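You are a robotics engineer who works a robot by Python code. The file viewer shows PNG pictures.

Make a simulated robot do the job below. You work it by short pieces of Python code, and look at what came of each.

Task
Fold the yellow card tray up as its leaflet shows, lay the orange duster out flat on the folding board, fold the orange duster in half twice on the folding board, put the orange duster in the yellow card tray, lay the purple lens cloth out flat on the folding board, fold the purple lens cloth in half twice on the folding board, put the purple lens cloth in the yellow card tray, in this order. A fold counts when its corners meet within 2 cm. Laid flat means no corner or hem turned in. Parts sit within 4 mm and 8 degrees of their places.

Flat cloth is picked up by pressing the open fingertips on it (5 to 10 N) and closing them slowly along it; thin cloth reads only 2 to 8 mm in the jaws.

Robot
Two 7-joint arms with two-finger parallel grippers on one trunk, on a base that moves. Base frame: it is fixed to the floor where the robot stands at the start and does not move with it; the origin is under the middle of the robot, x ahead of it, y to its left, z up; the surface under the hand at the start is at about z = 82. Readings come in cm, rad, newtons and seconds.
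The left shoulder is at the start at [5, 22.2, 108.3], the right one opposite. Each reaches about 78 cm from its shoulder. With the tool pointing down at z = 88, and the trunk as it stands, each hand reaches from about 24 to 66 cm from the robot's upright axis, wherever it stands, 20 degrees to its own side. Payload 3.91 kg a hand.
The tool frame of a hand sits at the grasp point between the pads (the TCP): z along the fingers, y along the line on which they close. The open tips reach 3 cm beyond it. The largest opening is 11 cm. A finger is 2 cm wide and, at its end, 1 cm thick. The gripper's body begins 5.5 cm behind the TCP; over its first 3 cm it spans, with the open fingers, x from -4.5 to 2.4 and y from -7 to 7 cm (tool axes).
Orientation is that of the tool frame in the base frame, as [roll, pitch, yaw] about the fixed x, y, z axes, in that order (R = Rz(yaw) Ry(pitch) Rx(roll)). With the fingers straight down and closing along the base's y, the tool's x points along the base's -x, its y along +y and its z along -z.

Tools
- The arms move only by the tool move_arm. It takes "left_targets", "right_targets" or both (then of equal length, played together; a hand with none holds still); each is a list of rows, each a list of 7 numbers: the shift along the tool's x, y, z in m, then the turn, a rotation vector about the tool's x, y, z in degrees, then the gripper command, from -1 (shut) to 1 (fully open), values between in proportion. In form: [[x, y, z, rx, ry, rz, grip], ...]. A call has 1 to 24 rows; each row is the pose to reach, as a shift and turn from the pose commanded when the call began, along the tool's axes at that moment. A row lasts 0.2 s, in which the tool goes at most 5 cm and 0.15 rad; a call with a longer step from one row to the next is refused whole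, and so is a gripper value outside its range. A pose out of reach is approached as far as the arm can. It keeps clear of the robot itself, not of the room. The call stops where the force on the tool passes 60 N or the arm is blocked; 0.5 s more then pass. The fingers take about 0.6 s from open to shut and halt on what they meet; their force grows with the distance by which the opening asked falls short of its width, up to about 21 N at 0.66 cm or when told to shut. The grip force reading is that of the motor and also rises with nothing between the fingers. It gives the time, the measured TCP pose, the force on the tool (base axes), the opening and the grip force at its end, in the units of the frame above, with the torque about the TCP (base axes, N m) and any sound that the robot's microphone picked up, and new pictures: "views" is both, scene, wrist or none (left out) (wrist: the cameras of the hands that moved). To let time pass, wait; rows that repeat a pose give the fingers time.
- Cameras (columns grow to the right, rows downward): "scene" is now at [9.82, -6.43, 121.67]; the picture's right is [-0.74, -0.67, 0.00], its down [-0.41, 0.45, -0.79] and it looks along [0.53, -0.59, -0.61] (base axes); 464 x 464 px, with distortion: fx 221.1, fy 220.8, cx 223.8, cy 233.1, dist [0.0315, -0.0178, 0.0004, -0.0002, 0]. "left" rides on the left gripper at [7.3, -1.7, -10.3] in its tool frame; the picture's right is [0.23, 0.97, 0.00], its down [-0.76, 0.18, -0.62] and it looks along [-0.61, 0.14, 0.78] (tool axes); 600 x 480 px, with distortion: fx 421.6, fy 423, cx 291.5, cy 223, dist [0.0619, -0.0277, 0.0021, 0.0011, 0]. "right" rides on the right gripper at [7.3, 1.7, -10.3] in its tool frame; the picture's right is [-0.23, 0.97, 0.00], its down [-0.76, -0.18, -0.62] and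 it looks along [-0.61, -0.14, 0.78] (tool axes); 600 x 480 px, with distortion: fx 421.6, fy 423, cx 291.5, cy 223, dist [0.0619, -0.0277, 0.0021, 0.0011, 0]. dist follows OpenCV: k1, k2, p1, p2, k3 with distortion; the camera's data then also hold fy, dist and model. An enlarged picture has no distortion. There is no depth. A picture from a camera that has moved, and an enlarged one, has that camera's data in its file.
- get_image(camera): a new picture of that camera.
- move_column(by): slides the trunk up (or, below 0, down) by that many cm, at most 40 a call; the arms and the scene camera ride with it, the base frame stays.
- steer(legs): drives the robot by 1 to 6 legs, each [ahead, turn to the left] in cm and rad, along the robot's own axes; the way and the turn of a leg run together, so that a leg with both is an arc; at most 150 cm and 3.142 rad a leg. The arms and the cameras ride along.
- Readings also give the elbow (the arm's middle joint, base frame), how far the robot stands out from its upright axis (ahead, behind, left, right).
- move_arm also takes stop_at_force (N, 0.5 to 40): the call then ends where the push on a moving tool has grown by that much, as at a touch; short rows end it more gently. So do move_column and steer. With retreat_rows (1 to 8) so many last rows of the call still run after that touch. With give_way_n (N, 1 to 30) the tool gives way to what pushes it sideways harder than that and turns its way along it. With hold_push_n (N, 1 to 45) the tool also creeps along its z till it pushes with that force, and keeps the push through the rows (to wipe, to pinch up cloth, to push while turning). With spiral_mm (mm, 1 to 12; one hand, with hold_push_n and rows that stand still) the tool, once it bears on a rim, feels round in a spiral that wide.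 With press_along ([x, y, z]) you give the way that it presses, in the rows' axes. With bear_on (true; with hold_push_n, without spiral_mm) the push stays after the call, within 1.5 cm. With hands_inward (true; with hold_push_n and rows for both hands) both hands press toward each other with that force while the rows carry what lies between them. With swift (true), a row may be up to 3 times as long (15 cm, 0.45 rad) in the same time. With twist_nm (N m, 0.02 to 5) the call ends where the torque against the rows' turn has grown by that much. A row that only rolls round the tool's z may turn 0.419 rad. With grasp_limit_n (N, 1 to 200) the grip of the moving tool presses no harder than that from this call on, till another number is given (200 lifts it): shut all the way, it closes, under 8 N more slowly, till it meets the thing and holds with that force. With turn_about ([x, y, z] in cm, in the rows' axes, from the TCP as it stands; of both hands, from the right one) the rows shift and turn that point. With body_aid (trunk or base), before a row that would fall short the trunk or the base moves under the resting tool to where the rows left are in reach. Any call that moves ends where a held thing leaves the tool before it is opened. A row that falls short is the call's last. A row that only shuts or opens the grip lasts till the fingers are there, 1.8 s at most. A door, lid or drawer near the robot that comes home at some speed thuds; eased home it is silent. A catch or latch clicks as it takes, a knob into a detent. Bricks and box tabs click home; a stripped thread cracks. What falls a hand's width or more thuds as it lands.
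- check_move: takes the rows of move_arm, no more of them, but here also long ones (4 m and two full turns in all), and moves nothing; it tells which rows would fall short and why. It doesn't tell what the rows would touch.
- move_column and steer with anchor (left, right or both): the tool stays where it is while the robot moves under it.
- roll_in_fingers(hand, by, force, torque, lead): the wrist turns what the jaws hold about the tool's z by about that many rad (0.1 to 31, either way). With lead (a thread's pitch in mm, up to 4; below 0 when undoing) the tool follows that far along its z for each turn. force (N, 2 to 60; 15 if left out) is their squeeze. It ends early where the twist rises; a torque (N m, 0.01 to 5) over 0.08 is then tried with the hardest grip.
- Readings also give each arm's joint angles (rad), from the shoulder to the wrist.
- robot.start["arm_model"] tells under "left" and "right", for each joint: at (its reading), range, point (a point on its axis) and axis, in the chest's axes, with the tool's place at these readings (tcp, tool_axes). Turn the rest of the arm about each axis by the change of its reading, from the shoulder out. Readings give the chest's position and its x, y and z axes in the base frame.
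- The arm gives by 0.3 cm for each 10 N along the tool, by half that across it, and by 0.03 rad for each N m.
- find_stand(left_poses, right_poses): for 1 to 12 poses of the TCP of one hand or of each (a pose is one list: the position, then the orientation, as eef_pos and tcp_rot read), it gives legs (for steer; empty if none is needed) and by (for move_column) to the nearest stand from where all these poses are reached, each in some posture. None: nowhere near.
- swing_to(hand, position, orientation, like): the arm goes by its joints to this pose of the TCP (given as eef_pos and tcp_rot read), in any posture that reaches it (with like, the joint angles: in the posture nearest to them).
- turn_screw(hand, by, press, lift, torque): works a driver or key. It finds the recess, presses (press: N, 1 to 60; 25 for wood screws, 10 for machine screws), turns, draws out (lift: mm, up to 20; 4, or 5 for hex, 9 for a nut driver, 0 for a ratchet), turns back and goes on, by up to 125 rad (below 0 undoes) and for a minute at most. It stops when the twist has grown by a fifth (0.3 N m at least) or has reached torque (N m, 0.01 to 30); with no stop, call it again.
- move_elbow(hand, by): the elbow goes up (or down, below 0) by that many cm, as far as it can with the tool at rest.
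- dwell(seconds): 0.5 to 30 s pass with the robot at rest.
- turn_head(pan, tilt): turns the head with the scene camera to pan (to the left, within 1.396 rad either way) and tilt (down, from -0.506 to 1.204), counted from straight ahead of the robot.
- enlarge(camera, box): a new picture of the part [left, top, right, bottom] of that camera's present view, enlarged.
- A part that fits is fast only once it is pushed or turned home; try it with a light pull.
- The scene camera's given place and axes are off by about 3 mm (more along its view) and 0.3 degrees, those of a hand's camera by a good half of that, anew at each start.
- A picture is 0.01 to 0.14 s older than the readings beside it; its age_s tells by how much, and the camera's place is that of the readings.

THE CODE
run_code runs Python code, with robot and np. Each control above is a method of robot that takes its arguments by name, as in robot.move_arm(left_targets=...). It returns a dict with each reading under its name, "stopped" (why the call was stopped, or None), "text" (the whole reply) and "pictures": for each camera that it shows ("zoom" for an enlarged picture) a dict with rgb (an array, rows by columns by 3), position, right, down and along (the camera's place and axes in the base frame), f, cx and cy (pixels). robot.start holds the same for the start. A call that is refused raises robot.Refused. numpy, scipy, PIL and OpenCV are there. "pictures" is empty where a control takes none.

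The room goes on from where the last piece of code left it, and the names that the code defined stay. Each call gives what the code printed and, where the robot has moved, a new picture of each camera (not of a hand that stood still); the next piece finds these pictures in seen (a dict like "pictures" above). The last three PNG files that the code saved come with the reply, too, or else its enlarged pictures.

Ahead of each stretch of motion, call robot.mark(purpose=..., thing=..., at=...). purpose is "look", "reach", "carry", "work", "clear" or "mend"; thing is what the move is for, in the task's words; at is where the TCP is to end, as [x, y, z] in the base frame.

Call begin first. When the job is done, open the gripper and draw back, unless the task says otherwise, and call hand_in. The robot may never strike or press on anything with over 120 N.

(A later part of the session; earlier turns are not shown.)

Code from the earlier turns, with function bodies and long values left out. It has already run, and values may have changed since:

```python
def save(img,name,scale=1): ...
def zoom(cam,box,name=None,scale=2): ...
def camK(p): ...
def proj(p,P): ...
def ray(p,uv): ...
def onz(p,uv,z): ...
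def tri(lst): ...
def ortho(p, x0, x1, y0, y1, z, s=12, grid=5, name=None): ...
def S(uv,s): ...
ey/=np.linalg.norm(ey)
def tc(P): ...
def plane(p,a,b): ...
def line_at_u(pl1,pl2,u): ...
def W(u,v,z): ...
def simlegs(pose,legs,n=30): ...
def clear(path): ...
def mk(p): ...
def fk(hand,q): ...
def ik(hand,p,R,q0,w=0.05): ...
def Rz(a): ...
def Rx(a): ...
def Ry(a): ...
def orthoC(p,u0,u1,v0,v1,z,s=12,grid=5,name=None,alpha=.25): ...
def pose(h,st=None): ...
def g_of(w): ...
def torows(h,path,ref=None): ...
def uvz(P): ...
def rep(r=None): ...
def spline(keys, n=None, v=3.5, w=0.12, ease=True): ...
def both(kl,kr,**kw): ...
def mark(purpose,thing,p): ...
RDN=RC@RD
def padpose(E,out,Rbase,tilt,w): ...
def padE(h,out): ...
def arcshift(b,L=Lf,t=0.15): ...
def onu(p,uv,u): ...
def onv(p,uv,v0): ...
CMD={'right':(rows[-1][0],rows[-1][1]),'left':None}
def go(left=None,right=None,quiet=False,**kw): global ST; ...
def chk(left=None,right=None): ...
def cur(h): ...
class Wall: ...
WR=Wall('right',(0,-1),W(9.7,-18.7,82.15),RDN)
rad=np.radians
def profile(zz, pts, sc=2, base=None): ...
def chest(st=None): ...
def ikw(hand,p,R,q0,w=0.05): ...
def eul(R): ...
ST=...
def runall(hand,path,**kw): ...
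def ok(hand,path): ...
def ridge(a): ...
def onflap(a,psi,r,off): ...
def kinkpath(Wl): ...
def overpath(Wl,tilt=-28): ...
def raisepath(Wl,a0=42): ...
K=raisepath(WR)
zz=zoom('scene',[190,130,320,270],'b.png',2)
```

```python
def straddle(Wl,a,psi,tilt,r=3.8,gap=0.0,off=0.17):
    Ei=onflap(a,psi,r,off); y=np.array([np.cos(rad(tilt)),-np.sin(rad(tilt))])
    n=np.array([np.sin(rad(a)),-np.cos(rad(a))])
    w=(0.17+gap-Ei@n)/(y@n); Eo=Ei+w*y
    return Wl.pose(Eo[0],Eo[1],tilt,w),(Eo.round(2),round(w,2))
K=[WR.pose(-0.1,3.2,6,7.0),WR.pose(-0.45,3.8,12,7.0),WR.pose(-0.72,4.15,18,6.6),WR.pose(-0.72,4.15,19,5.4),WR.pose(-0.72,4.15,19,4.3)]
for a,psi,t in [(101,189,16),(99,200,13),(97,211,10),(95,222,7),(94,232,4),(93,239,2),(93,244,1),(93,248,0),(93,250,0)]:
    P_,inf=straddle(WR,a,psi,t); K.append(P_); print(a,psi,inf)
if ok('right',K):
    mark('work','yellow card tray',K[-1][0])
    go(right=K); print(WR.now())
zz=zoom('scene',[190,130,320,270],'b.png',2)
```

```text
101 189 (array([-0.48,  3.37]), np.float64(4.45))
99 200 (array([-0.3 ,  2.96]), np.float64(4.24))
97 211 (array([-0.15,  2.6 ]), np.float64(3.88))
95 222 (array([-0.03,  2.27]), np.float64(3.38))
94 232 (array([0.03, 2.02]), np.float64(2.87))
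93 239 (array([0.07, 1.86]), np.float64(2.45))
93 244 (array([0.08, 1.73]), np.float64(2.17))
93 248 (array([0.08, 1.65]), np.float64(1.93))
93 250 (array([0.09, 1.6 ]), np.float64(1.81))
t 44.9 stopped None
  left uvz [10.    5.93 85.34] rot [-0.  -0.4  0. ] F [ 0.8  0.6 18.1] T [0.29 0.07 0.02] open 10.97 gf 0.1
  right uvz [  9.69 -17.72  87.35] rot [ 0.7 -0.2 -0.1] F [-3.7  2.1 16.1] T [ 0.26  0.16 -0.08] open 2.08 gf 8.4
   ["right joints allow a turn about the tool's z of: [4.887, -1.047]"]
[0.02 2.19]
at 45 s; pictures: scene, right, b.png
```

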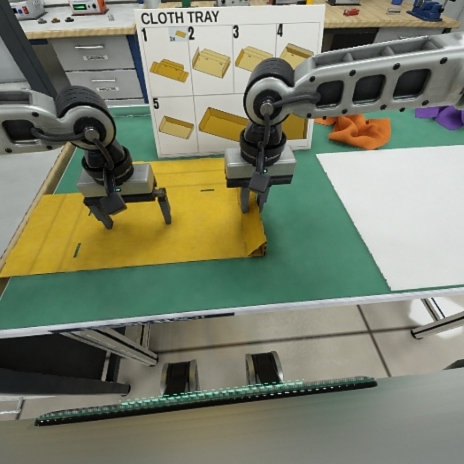

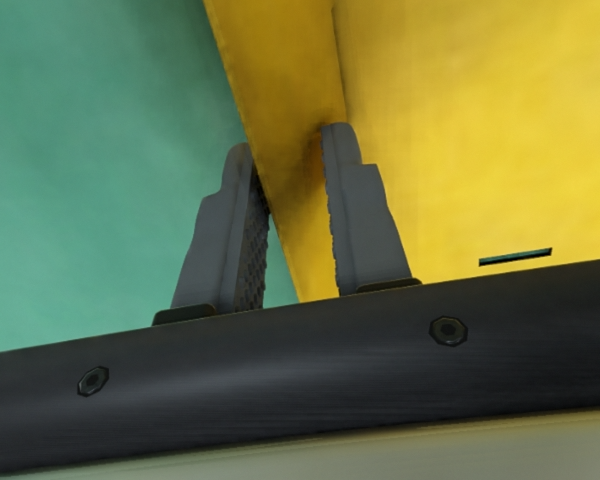

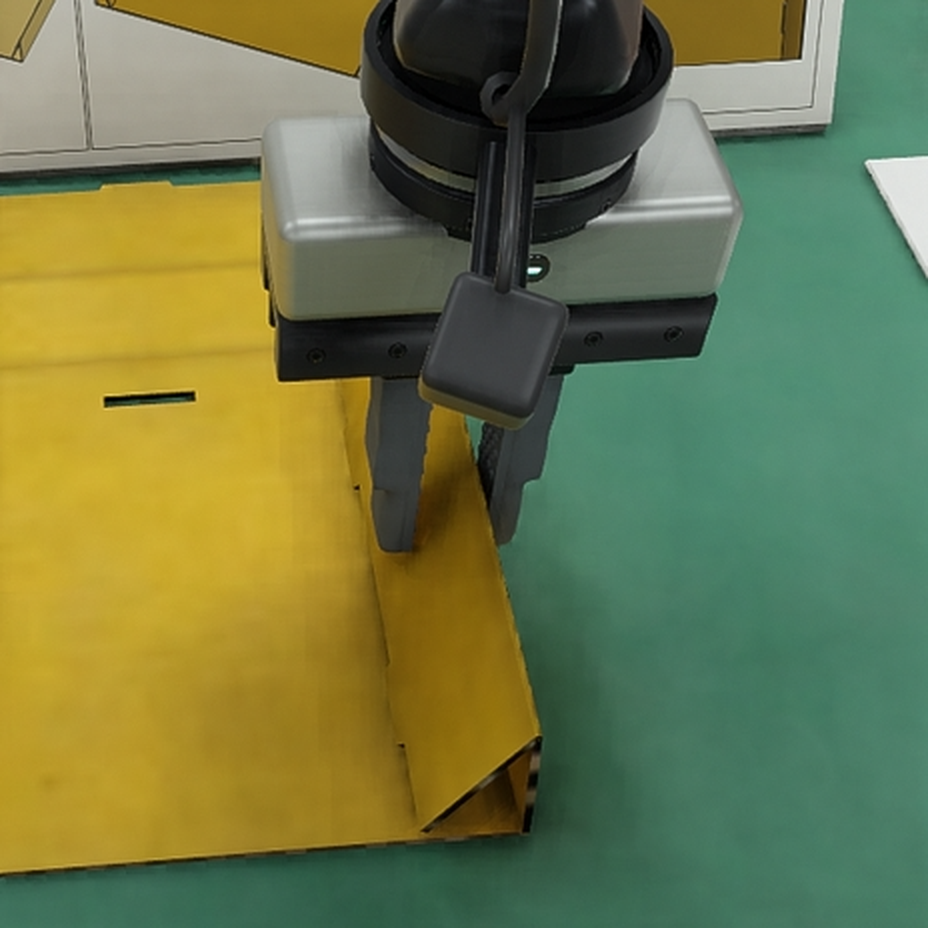

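```python
profile(zz,[(3,875),(525,833),(540,738),(424,829)])
print(ST['text'][-600:])
z2=zoom('scene',[238,225,278,265],'a.png',2)
z3=zoom('right',[250,0,400,130],'b.png',1.5)
```

```text
c1 [ -0.33 -19.16  82.3 ] pts [[0.0, 0.0], [-0.34, 4.97], [-3.0, 0.7]] abs ang [  94.  -121.9] len [4.98 5.03]
tcp_rot: [3.129, 0.003, 2.912]
right_wrist_force: [-3.1, 2.9, 16.1]
right_torque: [0.29, 0.1, -0.08]
right_opening: 2.08
right_finger_force: 8.4
right_joint angles: [1.737, 0.529, -1.833, 1.831, -1.471, 1.353, -1.869]
right_elbow: [32.36, -70.07, 111.83]
right joints allow a turn about the tool's z of: [4.887, -1.047]
trunk travel left (down, up): [-32.3, 15.9]
robot x, y, heading: [9.55, -28.17, -0.228]
stands out: [46.2, 29.3, 46.3, 41.9]
chest position: [9.85, -28.18, 108.09]
chest axes: [[0.974, -0.2264, 0.0029], [0.2264, 0.974, 0.0], [-0.0028, 0.0007, 1.0]]
head pan, tilt: [-0.099, 0.949]
at 45 s; pictures: a.png, b.png
```

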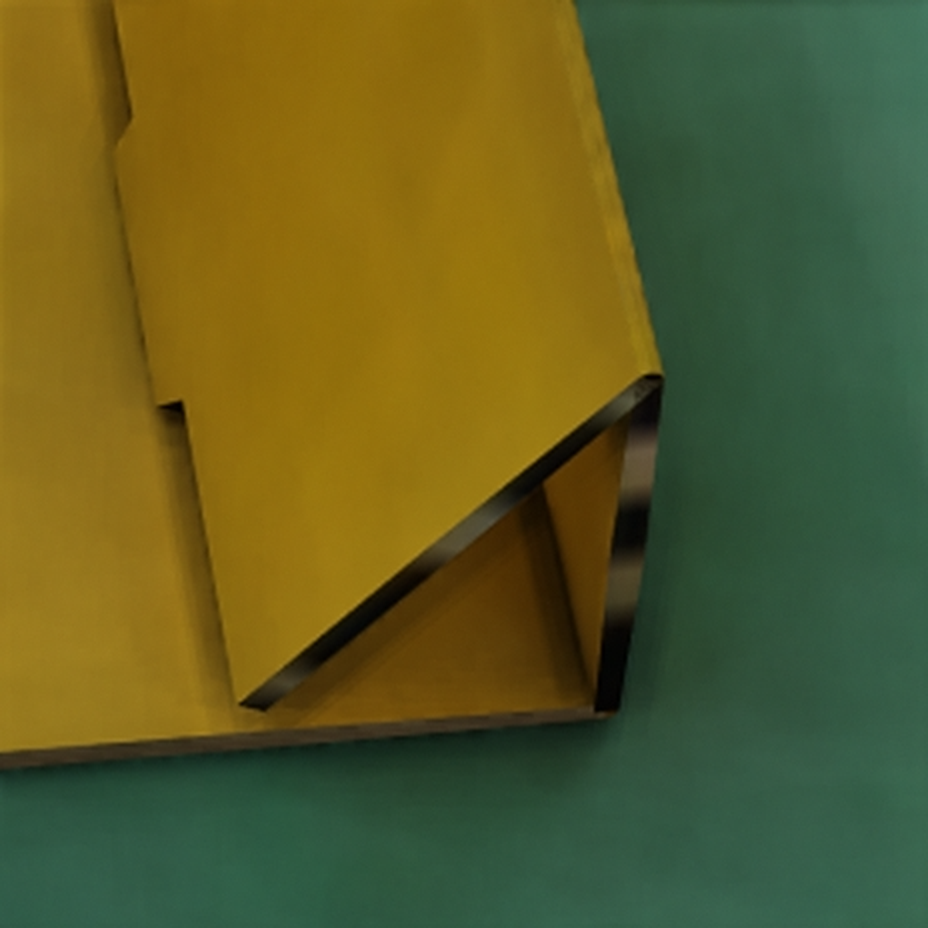

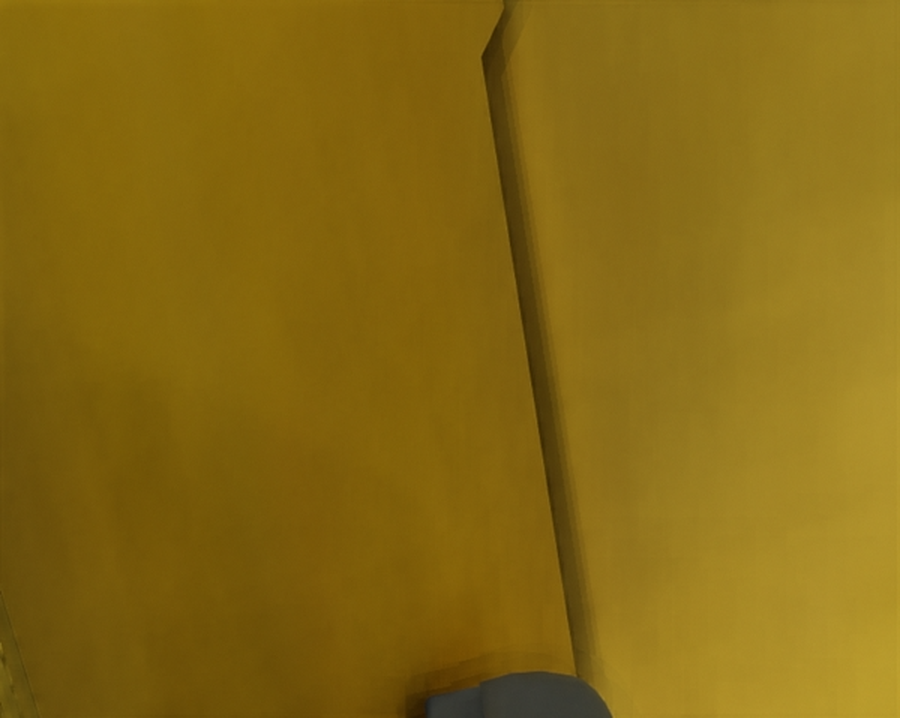

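```python
K=[WR.pose(0.2,1.95,0,1.8),WR.pose(0.22,2.1,0,1.6),WR.pose(0.2,2.1,0,1.4),WR.pose(0.15,2.05,0,1.3)]
mark('work','yellow card tray',K[-1][0])
go(right=K); print(WR.now())
z2=zoom('scene',[238,225,278,265],'a.png',2)
```

```text
t 46.4 stopped None
  left uvz [10.01  5.92 85.34] rot [ 0.  -0.3  0. ] F [-2.7  1.9 20.9] T [0.08 0.15 0.02] open 10.97 gf 0.0
  right uvz [  9.6  -18.01  87.38] rot [ 0.6 -0.2 -0.1] F [-0.   0.5  5. ] T [ 0.48  0.06 -0.03] open 1.76 gf 12.6
   ["right joints allow a turn about the tool's z of: [4.887, -1.047]"]
[0.16 2.22]
at 46 s; pictures: scene, right, a.png
```

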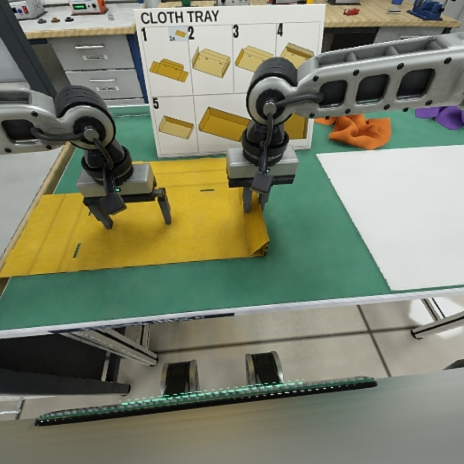

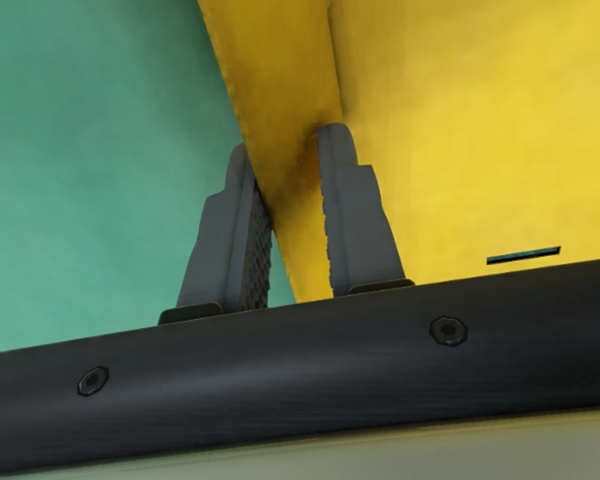

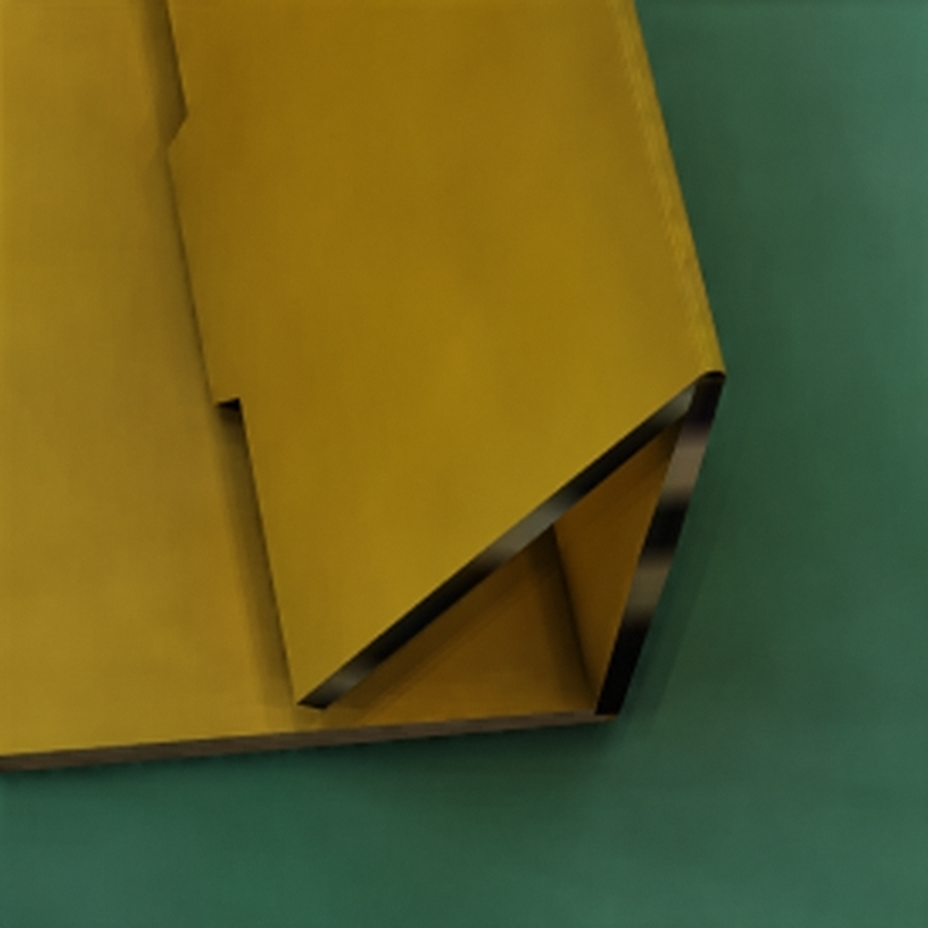

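```python
K=[WR.pose(0.35,2.05,0,1.35),WR.pose(0.55,2.05,0,1.35),WR.pose(0.7,2.0,0,1.35),WR.pose(0.6,1.9,0,1.3)]
mark('work','yellow card tray',K[-1][0])
go(right=K); print(WR.now())
z2=zoom('scene',[238,225,278,265],'a.png',2)
```

```text
t 47.3 stopped None
  left uvz [10.01  5.92 85.34] rot [ 0.  -0.3  0. ] F [-1.5  1.  21. ] T [0.11 0.12 0.02] open 10.97 gf 0.1
  right uvz [  9.71 -18.39  87.43] rot [ 0.6 -0.2 -0.1] F [-0.9  7.3  5.2] T [ 0.28  0.04 -0.04] open 1.52 gf 6.7
   ["right joints allow a turn about the tool's z of: [4.887, -1.047]", 'heard: click, click']
[0.42 2.27]
at 47 s; pictures: scene, a.png
```

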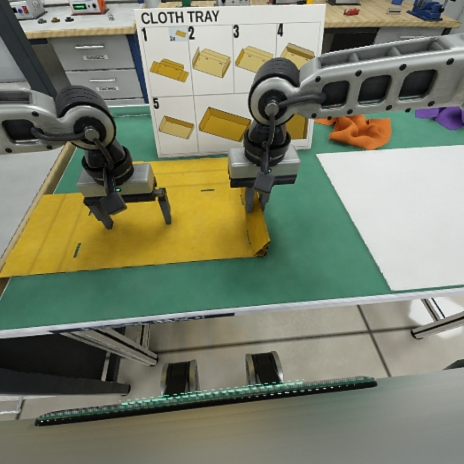

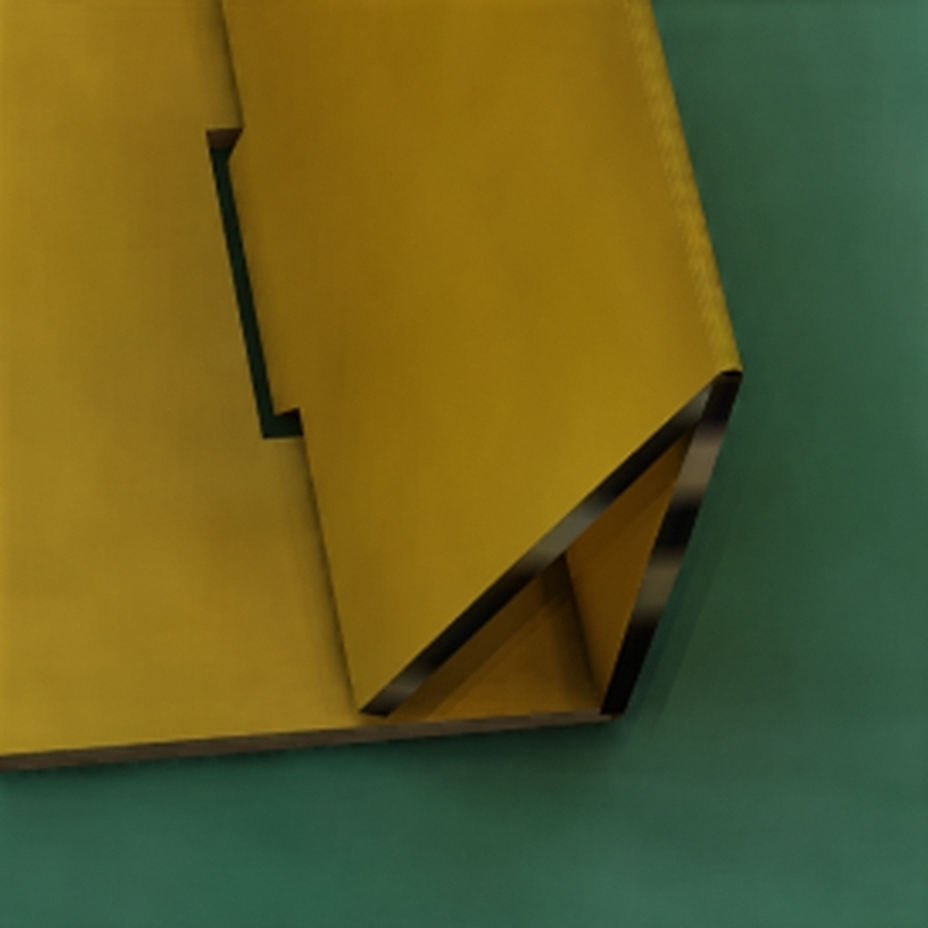

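```python
WL=Wall('left',(0,1),W(9.9,19.05,82.15),RDN)
kr=[cur('right'),WR.pose(1.1,3.3,0,3.2),WR.pose(1.6,7.0,0,5.5),(W(9.3,-11.5,92),RDN,g_of(9.5)),(W(9,-8.5,88.5),RDN,1),(W(9,-8.5,85.9),RDN,1)]
kl=[cur('left'),(W(10,8,88.5),RDN,1),WL.pose(9.5,3.5,5,11),WL.pose(11.0,0.9,6,11)]
L,Rr=both(kl,kr,v=2.6); print(len(L))
if ok('left',L) and ok('right',Rr):
    mark('reach','yellow card tray',L[-1][0])
    go(L,Rr)
    p,R=CMD['right']
    mark('work','yellow card tray',W(9,-8.5,85.3))
    go(right=[(p-[0,0,0.3],R,1),(p-[0,0,0.55],R,1),(p-[0,0,0.6],R,1)],hold_push_n=24,bear_on=True)
print(WL.now())
z2=zoom('scene',[238,225,278,265],'a.png',2)
```

```text
12
t 50.8 stopped None
  left uvz [ 9.83 24.94 85.64] rot [-6.   0.3 -0. ] F [-2.1 -1.3  2.9] T [0.15 0.06 0.18] open 10.99 gf 0.0
  right uvz [ 9.08 -8.53 85.89] rot [-0.   0.  -0.2] F [0.1 0.3 0. ] T [ 0.   -0.01  0.03] open 11.0 gf 0.2
   ["left joints allow a turn about the tool's z of: [0.349, -5.585]", "right joints allow a turn about the tool's z of: [5.236, -1.222]"]
t 51.5 stopped None
  left uvz [ 9.84 24.95 85.65] rot [-6.   0.1 -0. ] F [0.1 0.2 2.3] T [ 0.12 -0.03  0.01] open 10.99 gf 0.1
  right uvz [ 9.06 -8.47 85.22] rot [-0.1 -0.1 -0.2] F [-2.8 -6.9 27. ] T [-0.14  0.15  0.05] open 11.0 gf 0.2
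   ["right joints allow a turn about the tool's z of: [4.712, -1.222]"]
[11.05 -0.06]
at 52 s; pictures: scene, right, left, a.png
```

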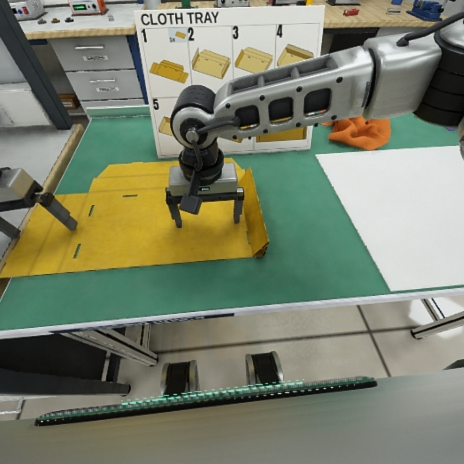

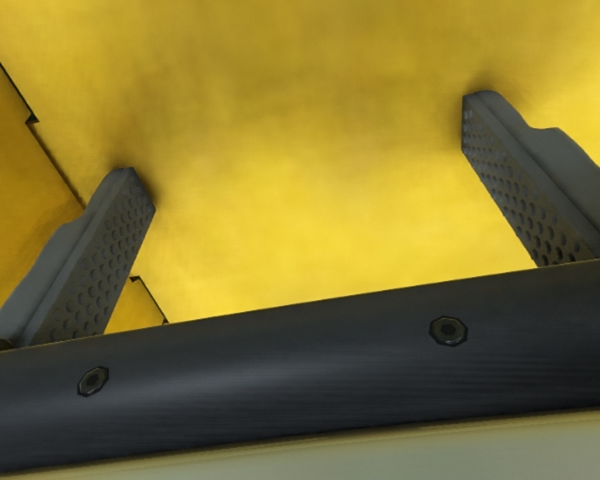

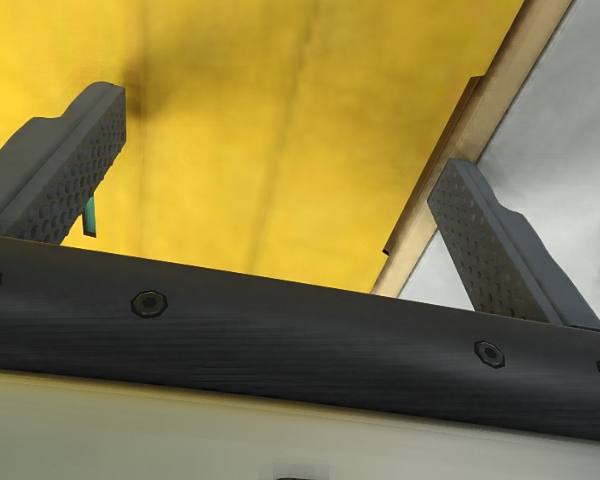

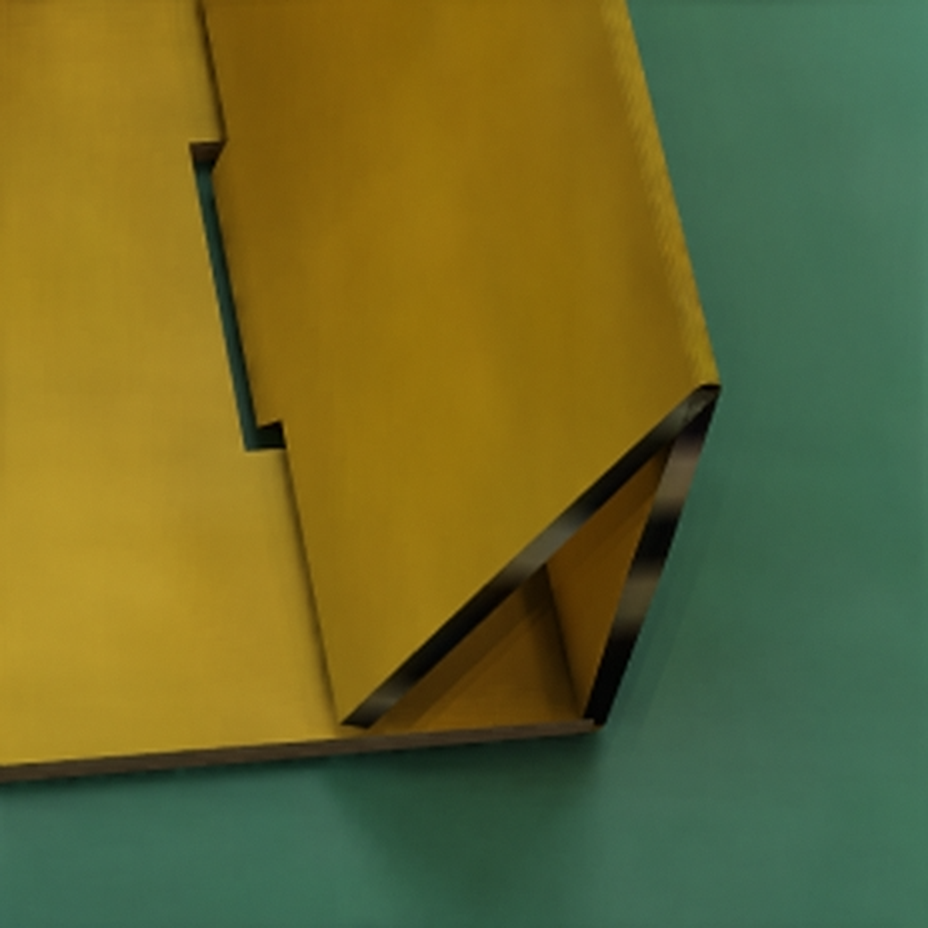

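```python
CMD['left']=None
pl=seen['left']
for q in [(520,8),(484,74),(470,78),(383,250),(388,256),(371,292),(300,30),(255,265),(143,60),(135,250)]: print(q,tc(onz(pl,q,82.3)[0]))
p,R=pose('left')
mark('work','yellow card tray',p-0.8*ey)
go(left=[(p-ey*d+[0,0,0.03],R,1) for d in [0.3,0.5,0.6,0.7,0.8,0.9,1.0,1.1,1.2,1.3,1.4]],stop_at_force=4)
print(WL.now())
zoom('left',[370,110,530,270],'a.png',1.5)
```

```text
(520, 8) [ 3.86 29.86]
(484, 74) [ 5.73 29.82]
(470, 78) [ 5.94 29.48]
(383, 250) [13.3  29.45]
(388, 256) [13.55 29.76]
(371, 292) [15.81 29.81]
(300, 30) [ 5.88 24.03]
(255, 265) [15.87 24.4 ]
(143, 60) [ 8.06 19.26]
(135, 250) [16.68 19.01]
t 53.4 stopped stopped in row 7 (left hand): the force on the tool changed by as much as was asked; the commanded pose now lies on the row's line, as far along as the tool got
  left uvz [ 9.74 24.39 85.52] rot [-5.5  0.  -0.2] F [-0.6  1.9  0.3] T [ 0.1  -0.02 -0.03] open 10.99 gf 0.1
  right uvz [ 9.07 -8.46 85.22] rot [-0.1  0.  -0.2] F [-3.1 -6.4 23.9] T [-0.06  0.13  0.05] open 11.0 gf 0.1
   ["left joints allow a turn about the tool's z of: [0.349, -5.585]", "stopped in row 7 (left hand): the force on the tool changed by as much as was asked; the commanded pose now lies on the row's line, as far along as the tool got"]
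[10.52 -0.15]
at 53 s; pictures: scene, left, a.png
```

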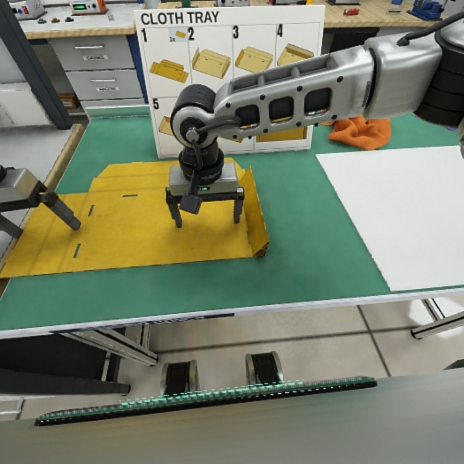

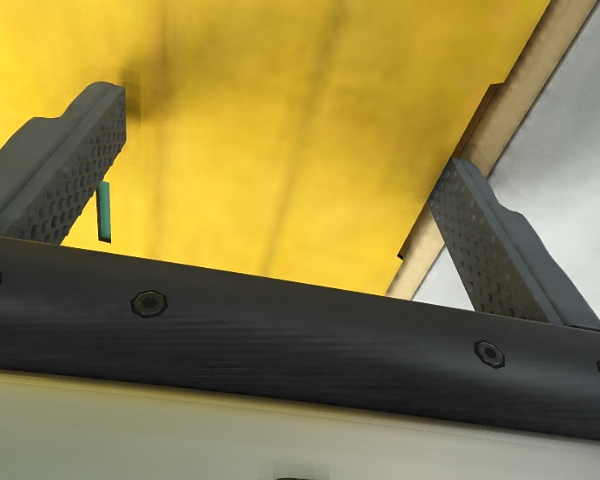

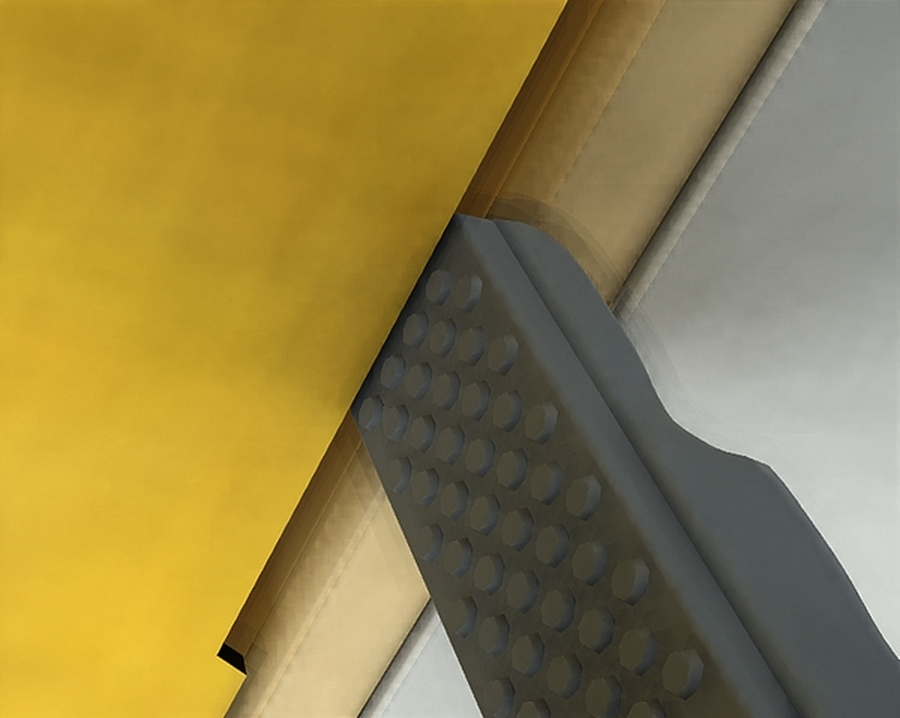

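```python
WL.c1=W(9.8,19.27,82.15)
CMD['left']=None
def flick(Wl,tilt,h0):
    K=[Wl.pose(10.05,h0,tilt,11)]
    for f in [4,11,19,26]:
        K.append(Wl.pose(9.95*np.cos(rad(f)),9.95*np.sin(rad(f))+h0,tilt,11))
    K+=[Wl.pose(9.9,3.6,tilt,11),Wl.pose(10.6,1.8,tilt,11),Wl.pose(10.6,0.25,tilt,11)]
    return K
K=flick(WL,5.5,-0.17)
if ok('left',K):
    mark('work','yellow card tray',K[-1][0])
    go(left=K); print(WL.now())
zz=zoom('scene',[0,170,120,290],'b.png',2)
```

```text
t 55.9 stopped None
  left uvz [10.04 24.45 86.08] rot [-6.1 -0.   0.4] F [ 0.4 -0.  -1. ] T [ 0.01 -0.01  0.02] open 10.99 gf 0.0
  right uvz [ 9.07 -8.45 85.22] rot [-0.1  0.  -0.2] F [-3.  -5.2 23.4] T [-0.14  0.1   0.03] open 11.0 gf 0.0
   ["left joints allow a turn about the tool's z of: [0.349, -5.585]"]
[10.32  0.36]
at 56 s; pictures: scene, left, b.png
```

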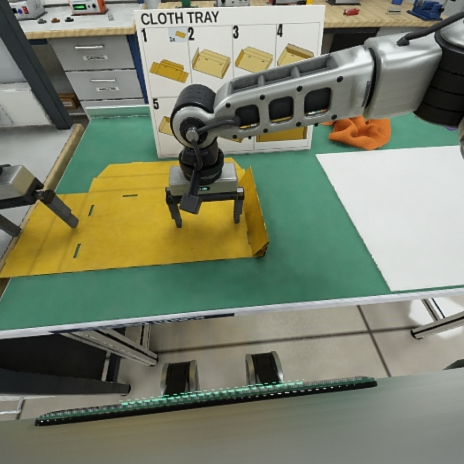

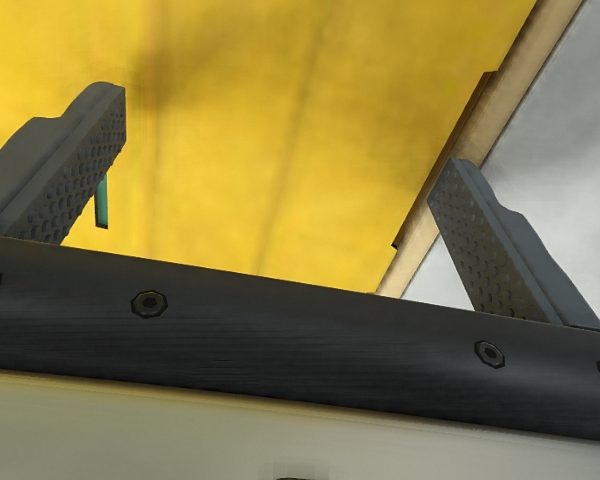

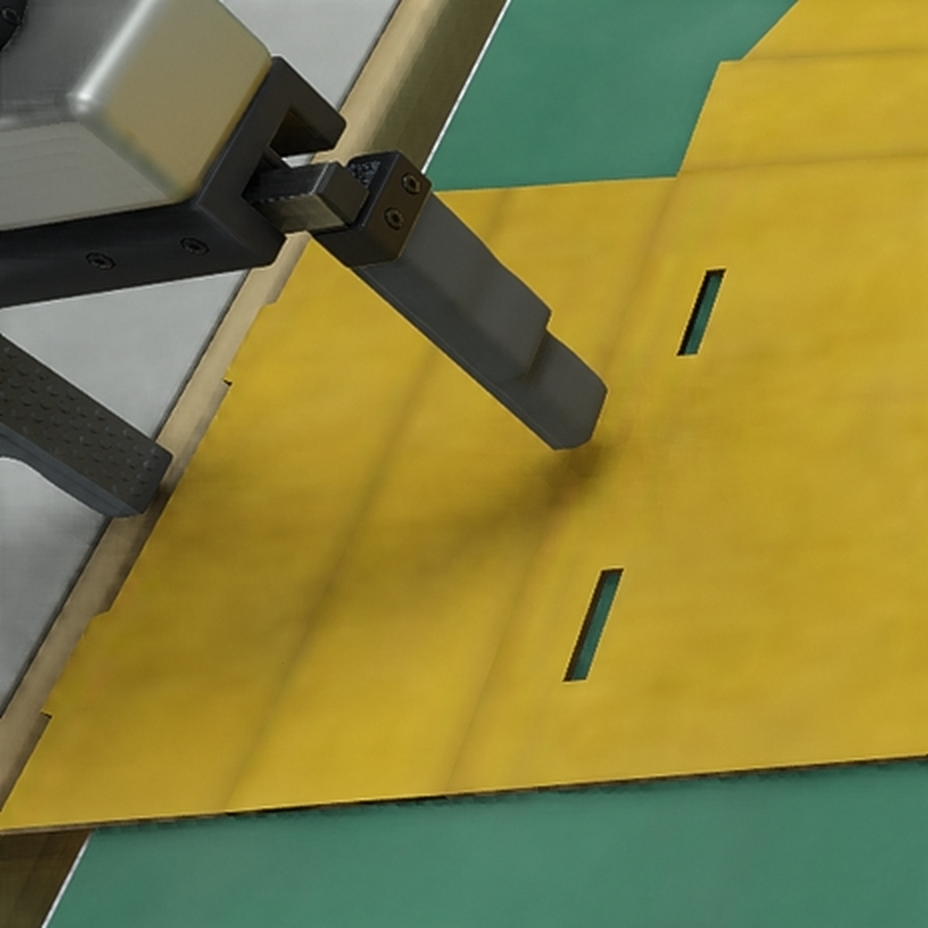

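```python
pl=seen['left']
for q in [(497,69),(484,73),(391,244),(396,249),(377,290)]: print(q,tc(onz(pl,q,82.3)[0]))
profile(zz,[(925,756),(445,793),(228,812),(0,830)])
z5=zoom('left',[400,130,500,230],'a.png',1.5)
z6=zoom('scene',[0,215,40,255],'b.png',2)
```

```text
(497, 69) [ 5.78 29.73]
(484, 73) [ 5.98 29.42]
(391, 244) [13.41 29.32]
(396, 249) [13.6  29.62]
(377, 290) [16.2  29.73]
c1 [ 0.09 18.66 82.3 ] pts [[0.0, -0.0], [4.97, -0.11], [10.08, -0.13]] abs ang [-1.3 -0.2] len [4.97 5.11]
at 56 s; pictures: a.png, b.png
```

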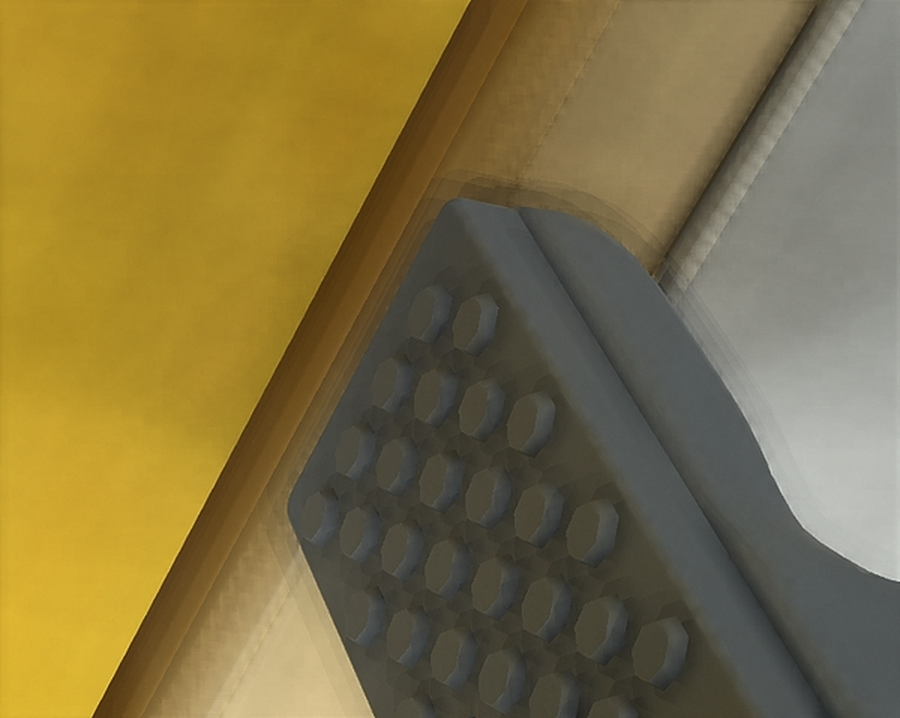

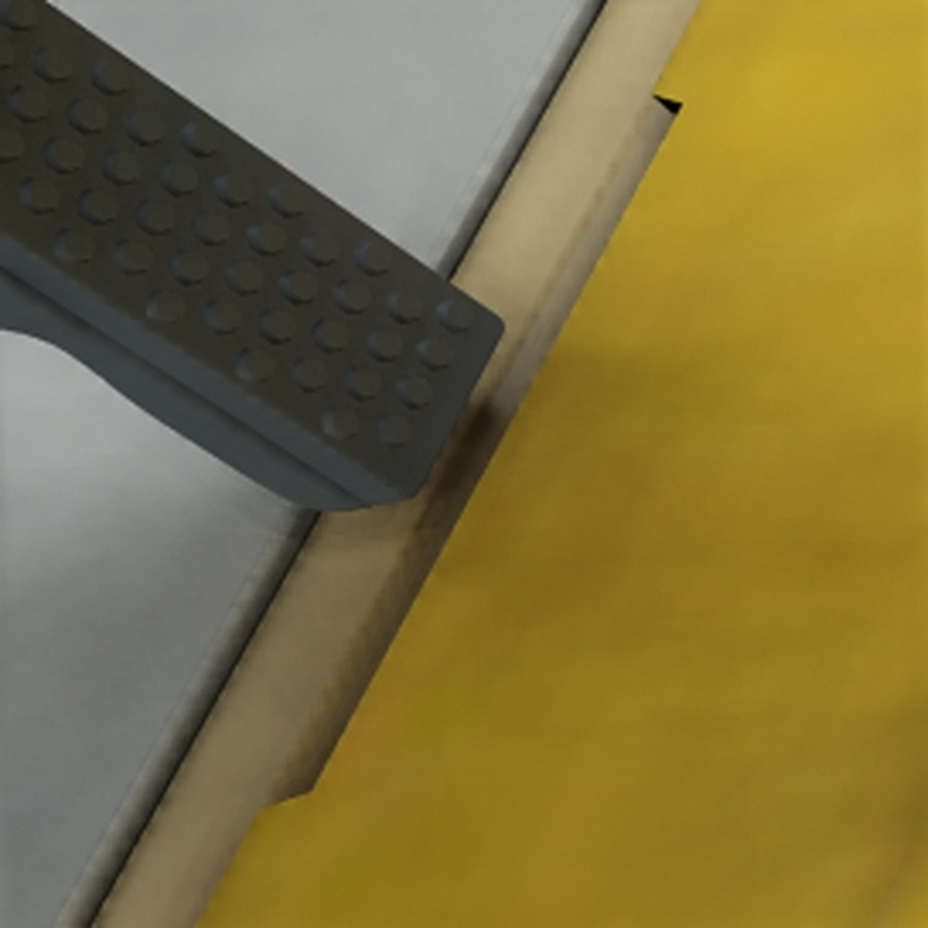

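```python
CMD['left']=None
K=[WL.pose(10.55,0.4,4.2,11),WL.pose(10.6,0.2,2.6,11)]+[WL.pose(10.55,0.1-0.1*i,2.6,11) for i in range(7)]
mark('mend','yellow card tray',K[-1][0])
go(left=K,stop_at_force=3); print(WL.now())
p,R=pose('left')
go(left=[(p-ey*d,R,1) for d in [0.15,0.3,0.4,0.5,0.6,0.7,0.8,0.9]],stop_at_force=4)
print(WL.now())
z6=zoom('scene',[0,215,40,255],'b.png',2)
```

```text
t 57.9 stopped stopped in row 7 (left hand): the force on the tool changed by as much as was asked; the commanded pose now lies on the row's line, as far along as the tool got
  left uvz [ 9.79 24.49 85.29] rot [-2.5  0.2  0. ] F [0.5 0.9 0.3] T [ 0.07 -0.03  0.01] open 10.99 gf 0.1
  right uvz [ 9.07 -8.45 85.22] rot [-0.1  0.  -0.2] F [-2.9 -6.2 23.1] T [-0.07  0.12  0.01] open 11.0 gf 0.0
   ["left joints allow a turn about the tool's z of: [0.349, -5.411]", "stopped in row 7 (left hand): the force on the tool changed by as much as was asked; the commanded pose now lies on the row's line, as far along as the tool got"]
[10.58 -0.1 ]
t 59.9 stopped stopped in row 8 (left hand): the force on the tool changed by as much as was asked; the commanded pose now lies on the row's line, as far along as the tool got
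  left uvz [ 9.72 24.14 85.24] rot [-2.3  0.1 -0. ] F [1.  1.  0.9] T [ 0.05 -0.01 -0.02] open 10.99 gf 0.0
  right uvz [ 9.07 -8.45 85.22] rot [-0.1  0.  -0.2] F [-2.3 -6.4 22.8] T [-0.11  0.14  0.02] open 11.0 gf 0.0
   ["left joints allow a turn about the tool's z of: [0.524, -5.411]", "stopped in row 8 (left hand): the force on the tool changed by as much as was asked; the commanded pose now lies on the row's line, as far along as the tool got"]
[10.24 -0.13]
at 60 s; pictures: scene, left, b.png
```

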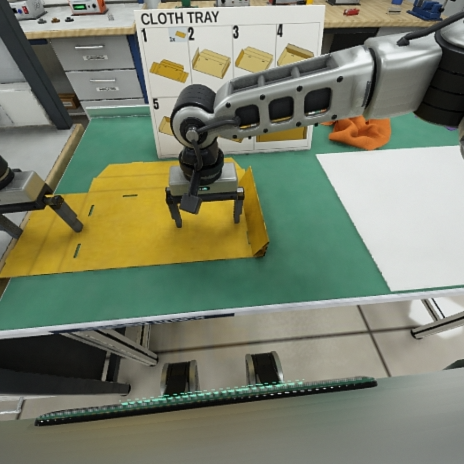

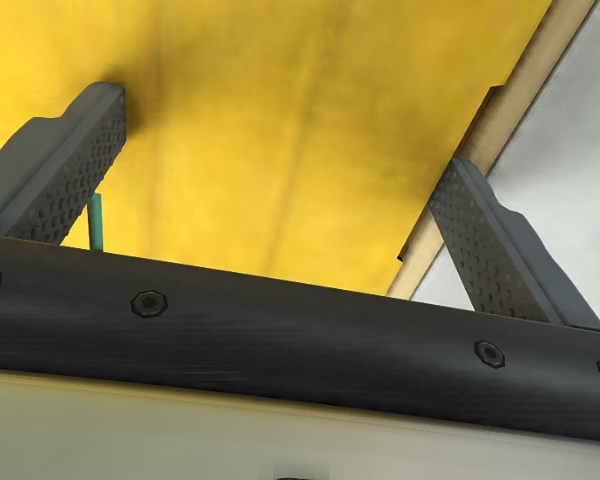

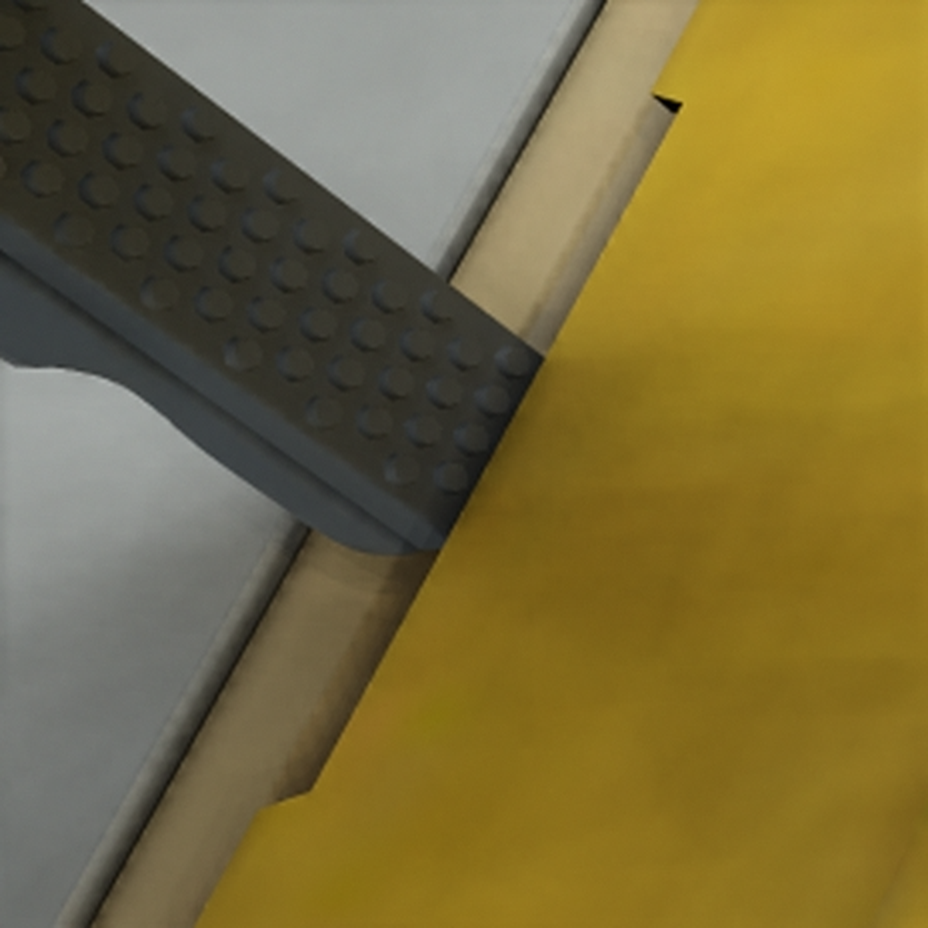

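```python
CMD['left']=None
def liftrows(Wl,e0,t0,fs,comp,rot=0.7):
    K=[]
    for f,c in zip(fs,comp):
        a=rad(f); x,y=e0[0]-c,e0[1]-0.04
        K.append(Wl.pose(x*np.cos(a)-y*np.sin(a),x*np.sin(a)+y*np.cos(a),t0-rot*f,11))
    return K
e0=WL.now()
K=liftrows(WL,e0,2.3,[0,0.5,2,4.5,7.5,11,14.5,18],[0.12,0.16,0.2,0.24,0.27,0.3,0.3,0.3])
if ok('left',K):
    mark('work','yellow card tray',K[-1][0])
    go(left=K); print(WL.now())
zz=zoom('scene',[0,170,120,290],'b.png',2)
```

```text
t 61.8 stopped None
  left uvz [ 9.76 23.01 87.04] rot [10.3 -0.2  0.1] F [-2.5  8.1  1. ] T [0.24 0.04 0.07] open 10.99 gf 0.2
  right uvz [ 9.08 -8.45 85.22] rot [-0.1 -0.1 -0.2] F [-2.8 -8.  22.9] T [-0.09  0.13  0.01] open 11.0 gf 0.0
   ["left joints allow a turn about the tool's z of: [0.698, -5.236]"]
[9.68 2.92]
at 62 s; pictures: scene, left, b.png
```

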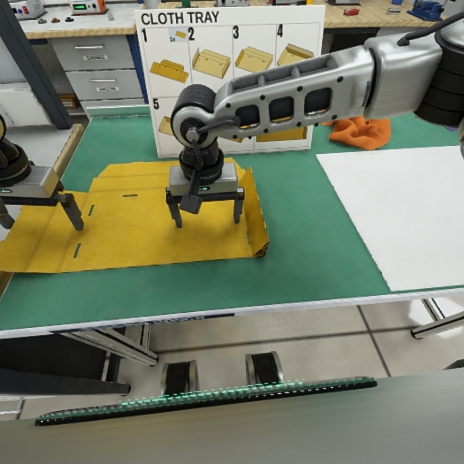

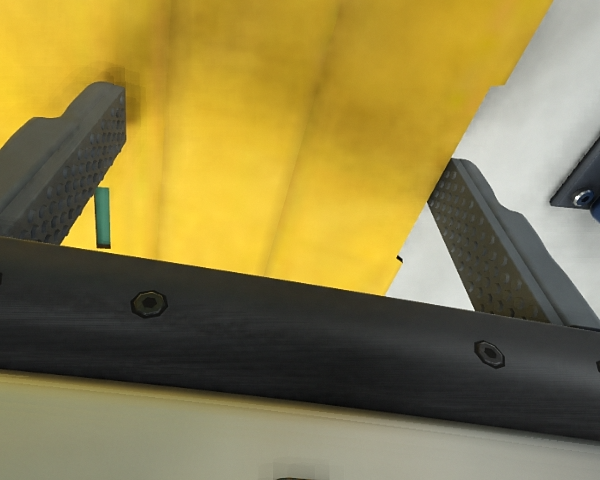

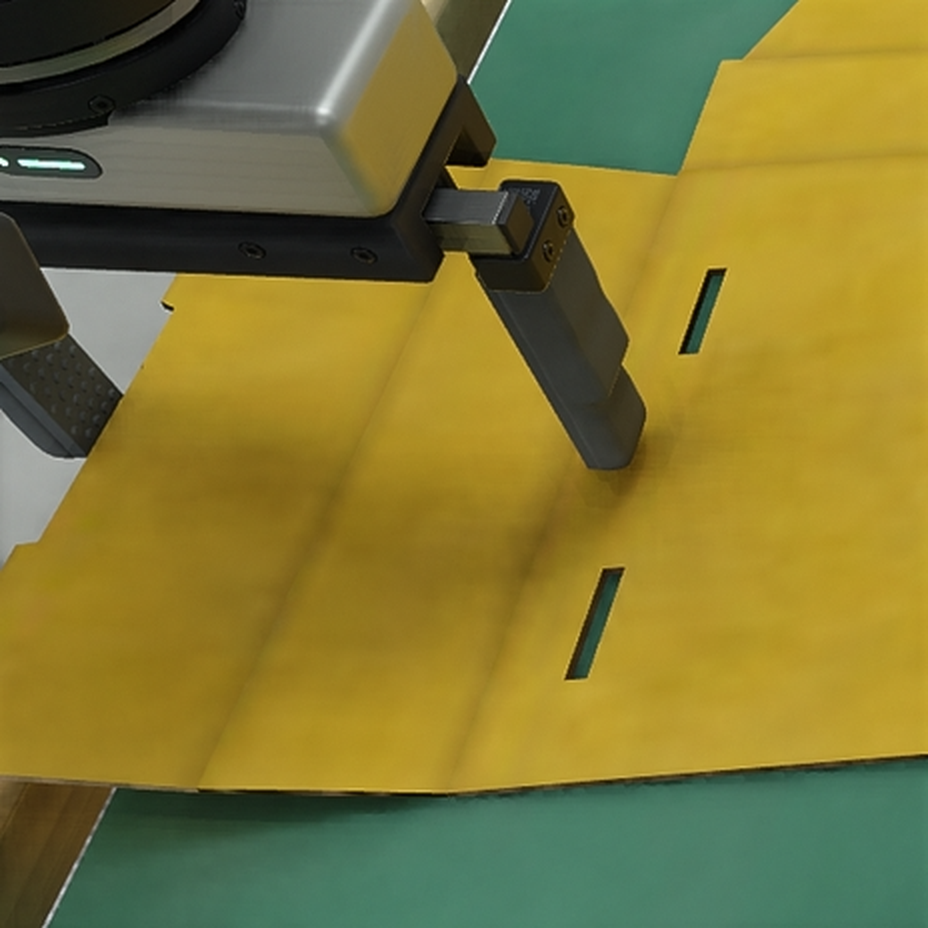

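```python
K=liftrows(WL,e0,2.3,[21,25,29,33,36],[0.3,0.3,0.3,0.3,0.3])
K+=[WL.pose(8.9,5.2,-17,11),WL.pose(9.8,3.9,-11,11),WL.pose(10.4,2.5,-5,11),WL.pose(10.6,1.2,0,11),WL.pose(10.55,0.45,2,11)]
if ok('left',K):
    mark('work','yellow card tray',K[-1][0])
    go(left=K); print(WL.now())
zz=zoom('scene',[0,170,120,290],'b.png',2)
```

```text
t 64.1 stopped None
  left uvz [ 9.85 24.38 85.75] rot [-2.3 -0.4 -0.3] F [-0.1  0.3 -0.6] T [0.03 0.01 0.01] open 10.99 gf 0.0
  right uvz [ 9.08 -8.45 85.22] rot [-0.1  0.  -0.2] F [-2.1 -5.8 22.8] T [-0.14  0.09  0.04] open 11.0 gf 0.0
   ["left joints allow a turn about the tool's z of: [0.349, -5.411]"]
[10.49  0.38]
at 64 s; pictures: scene, left, b.png
```

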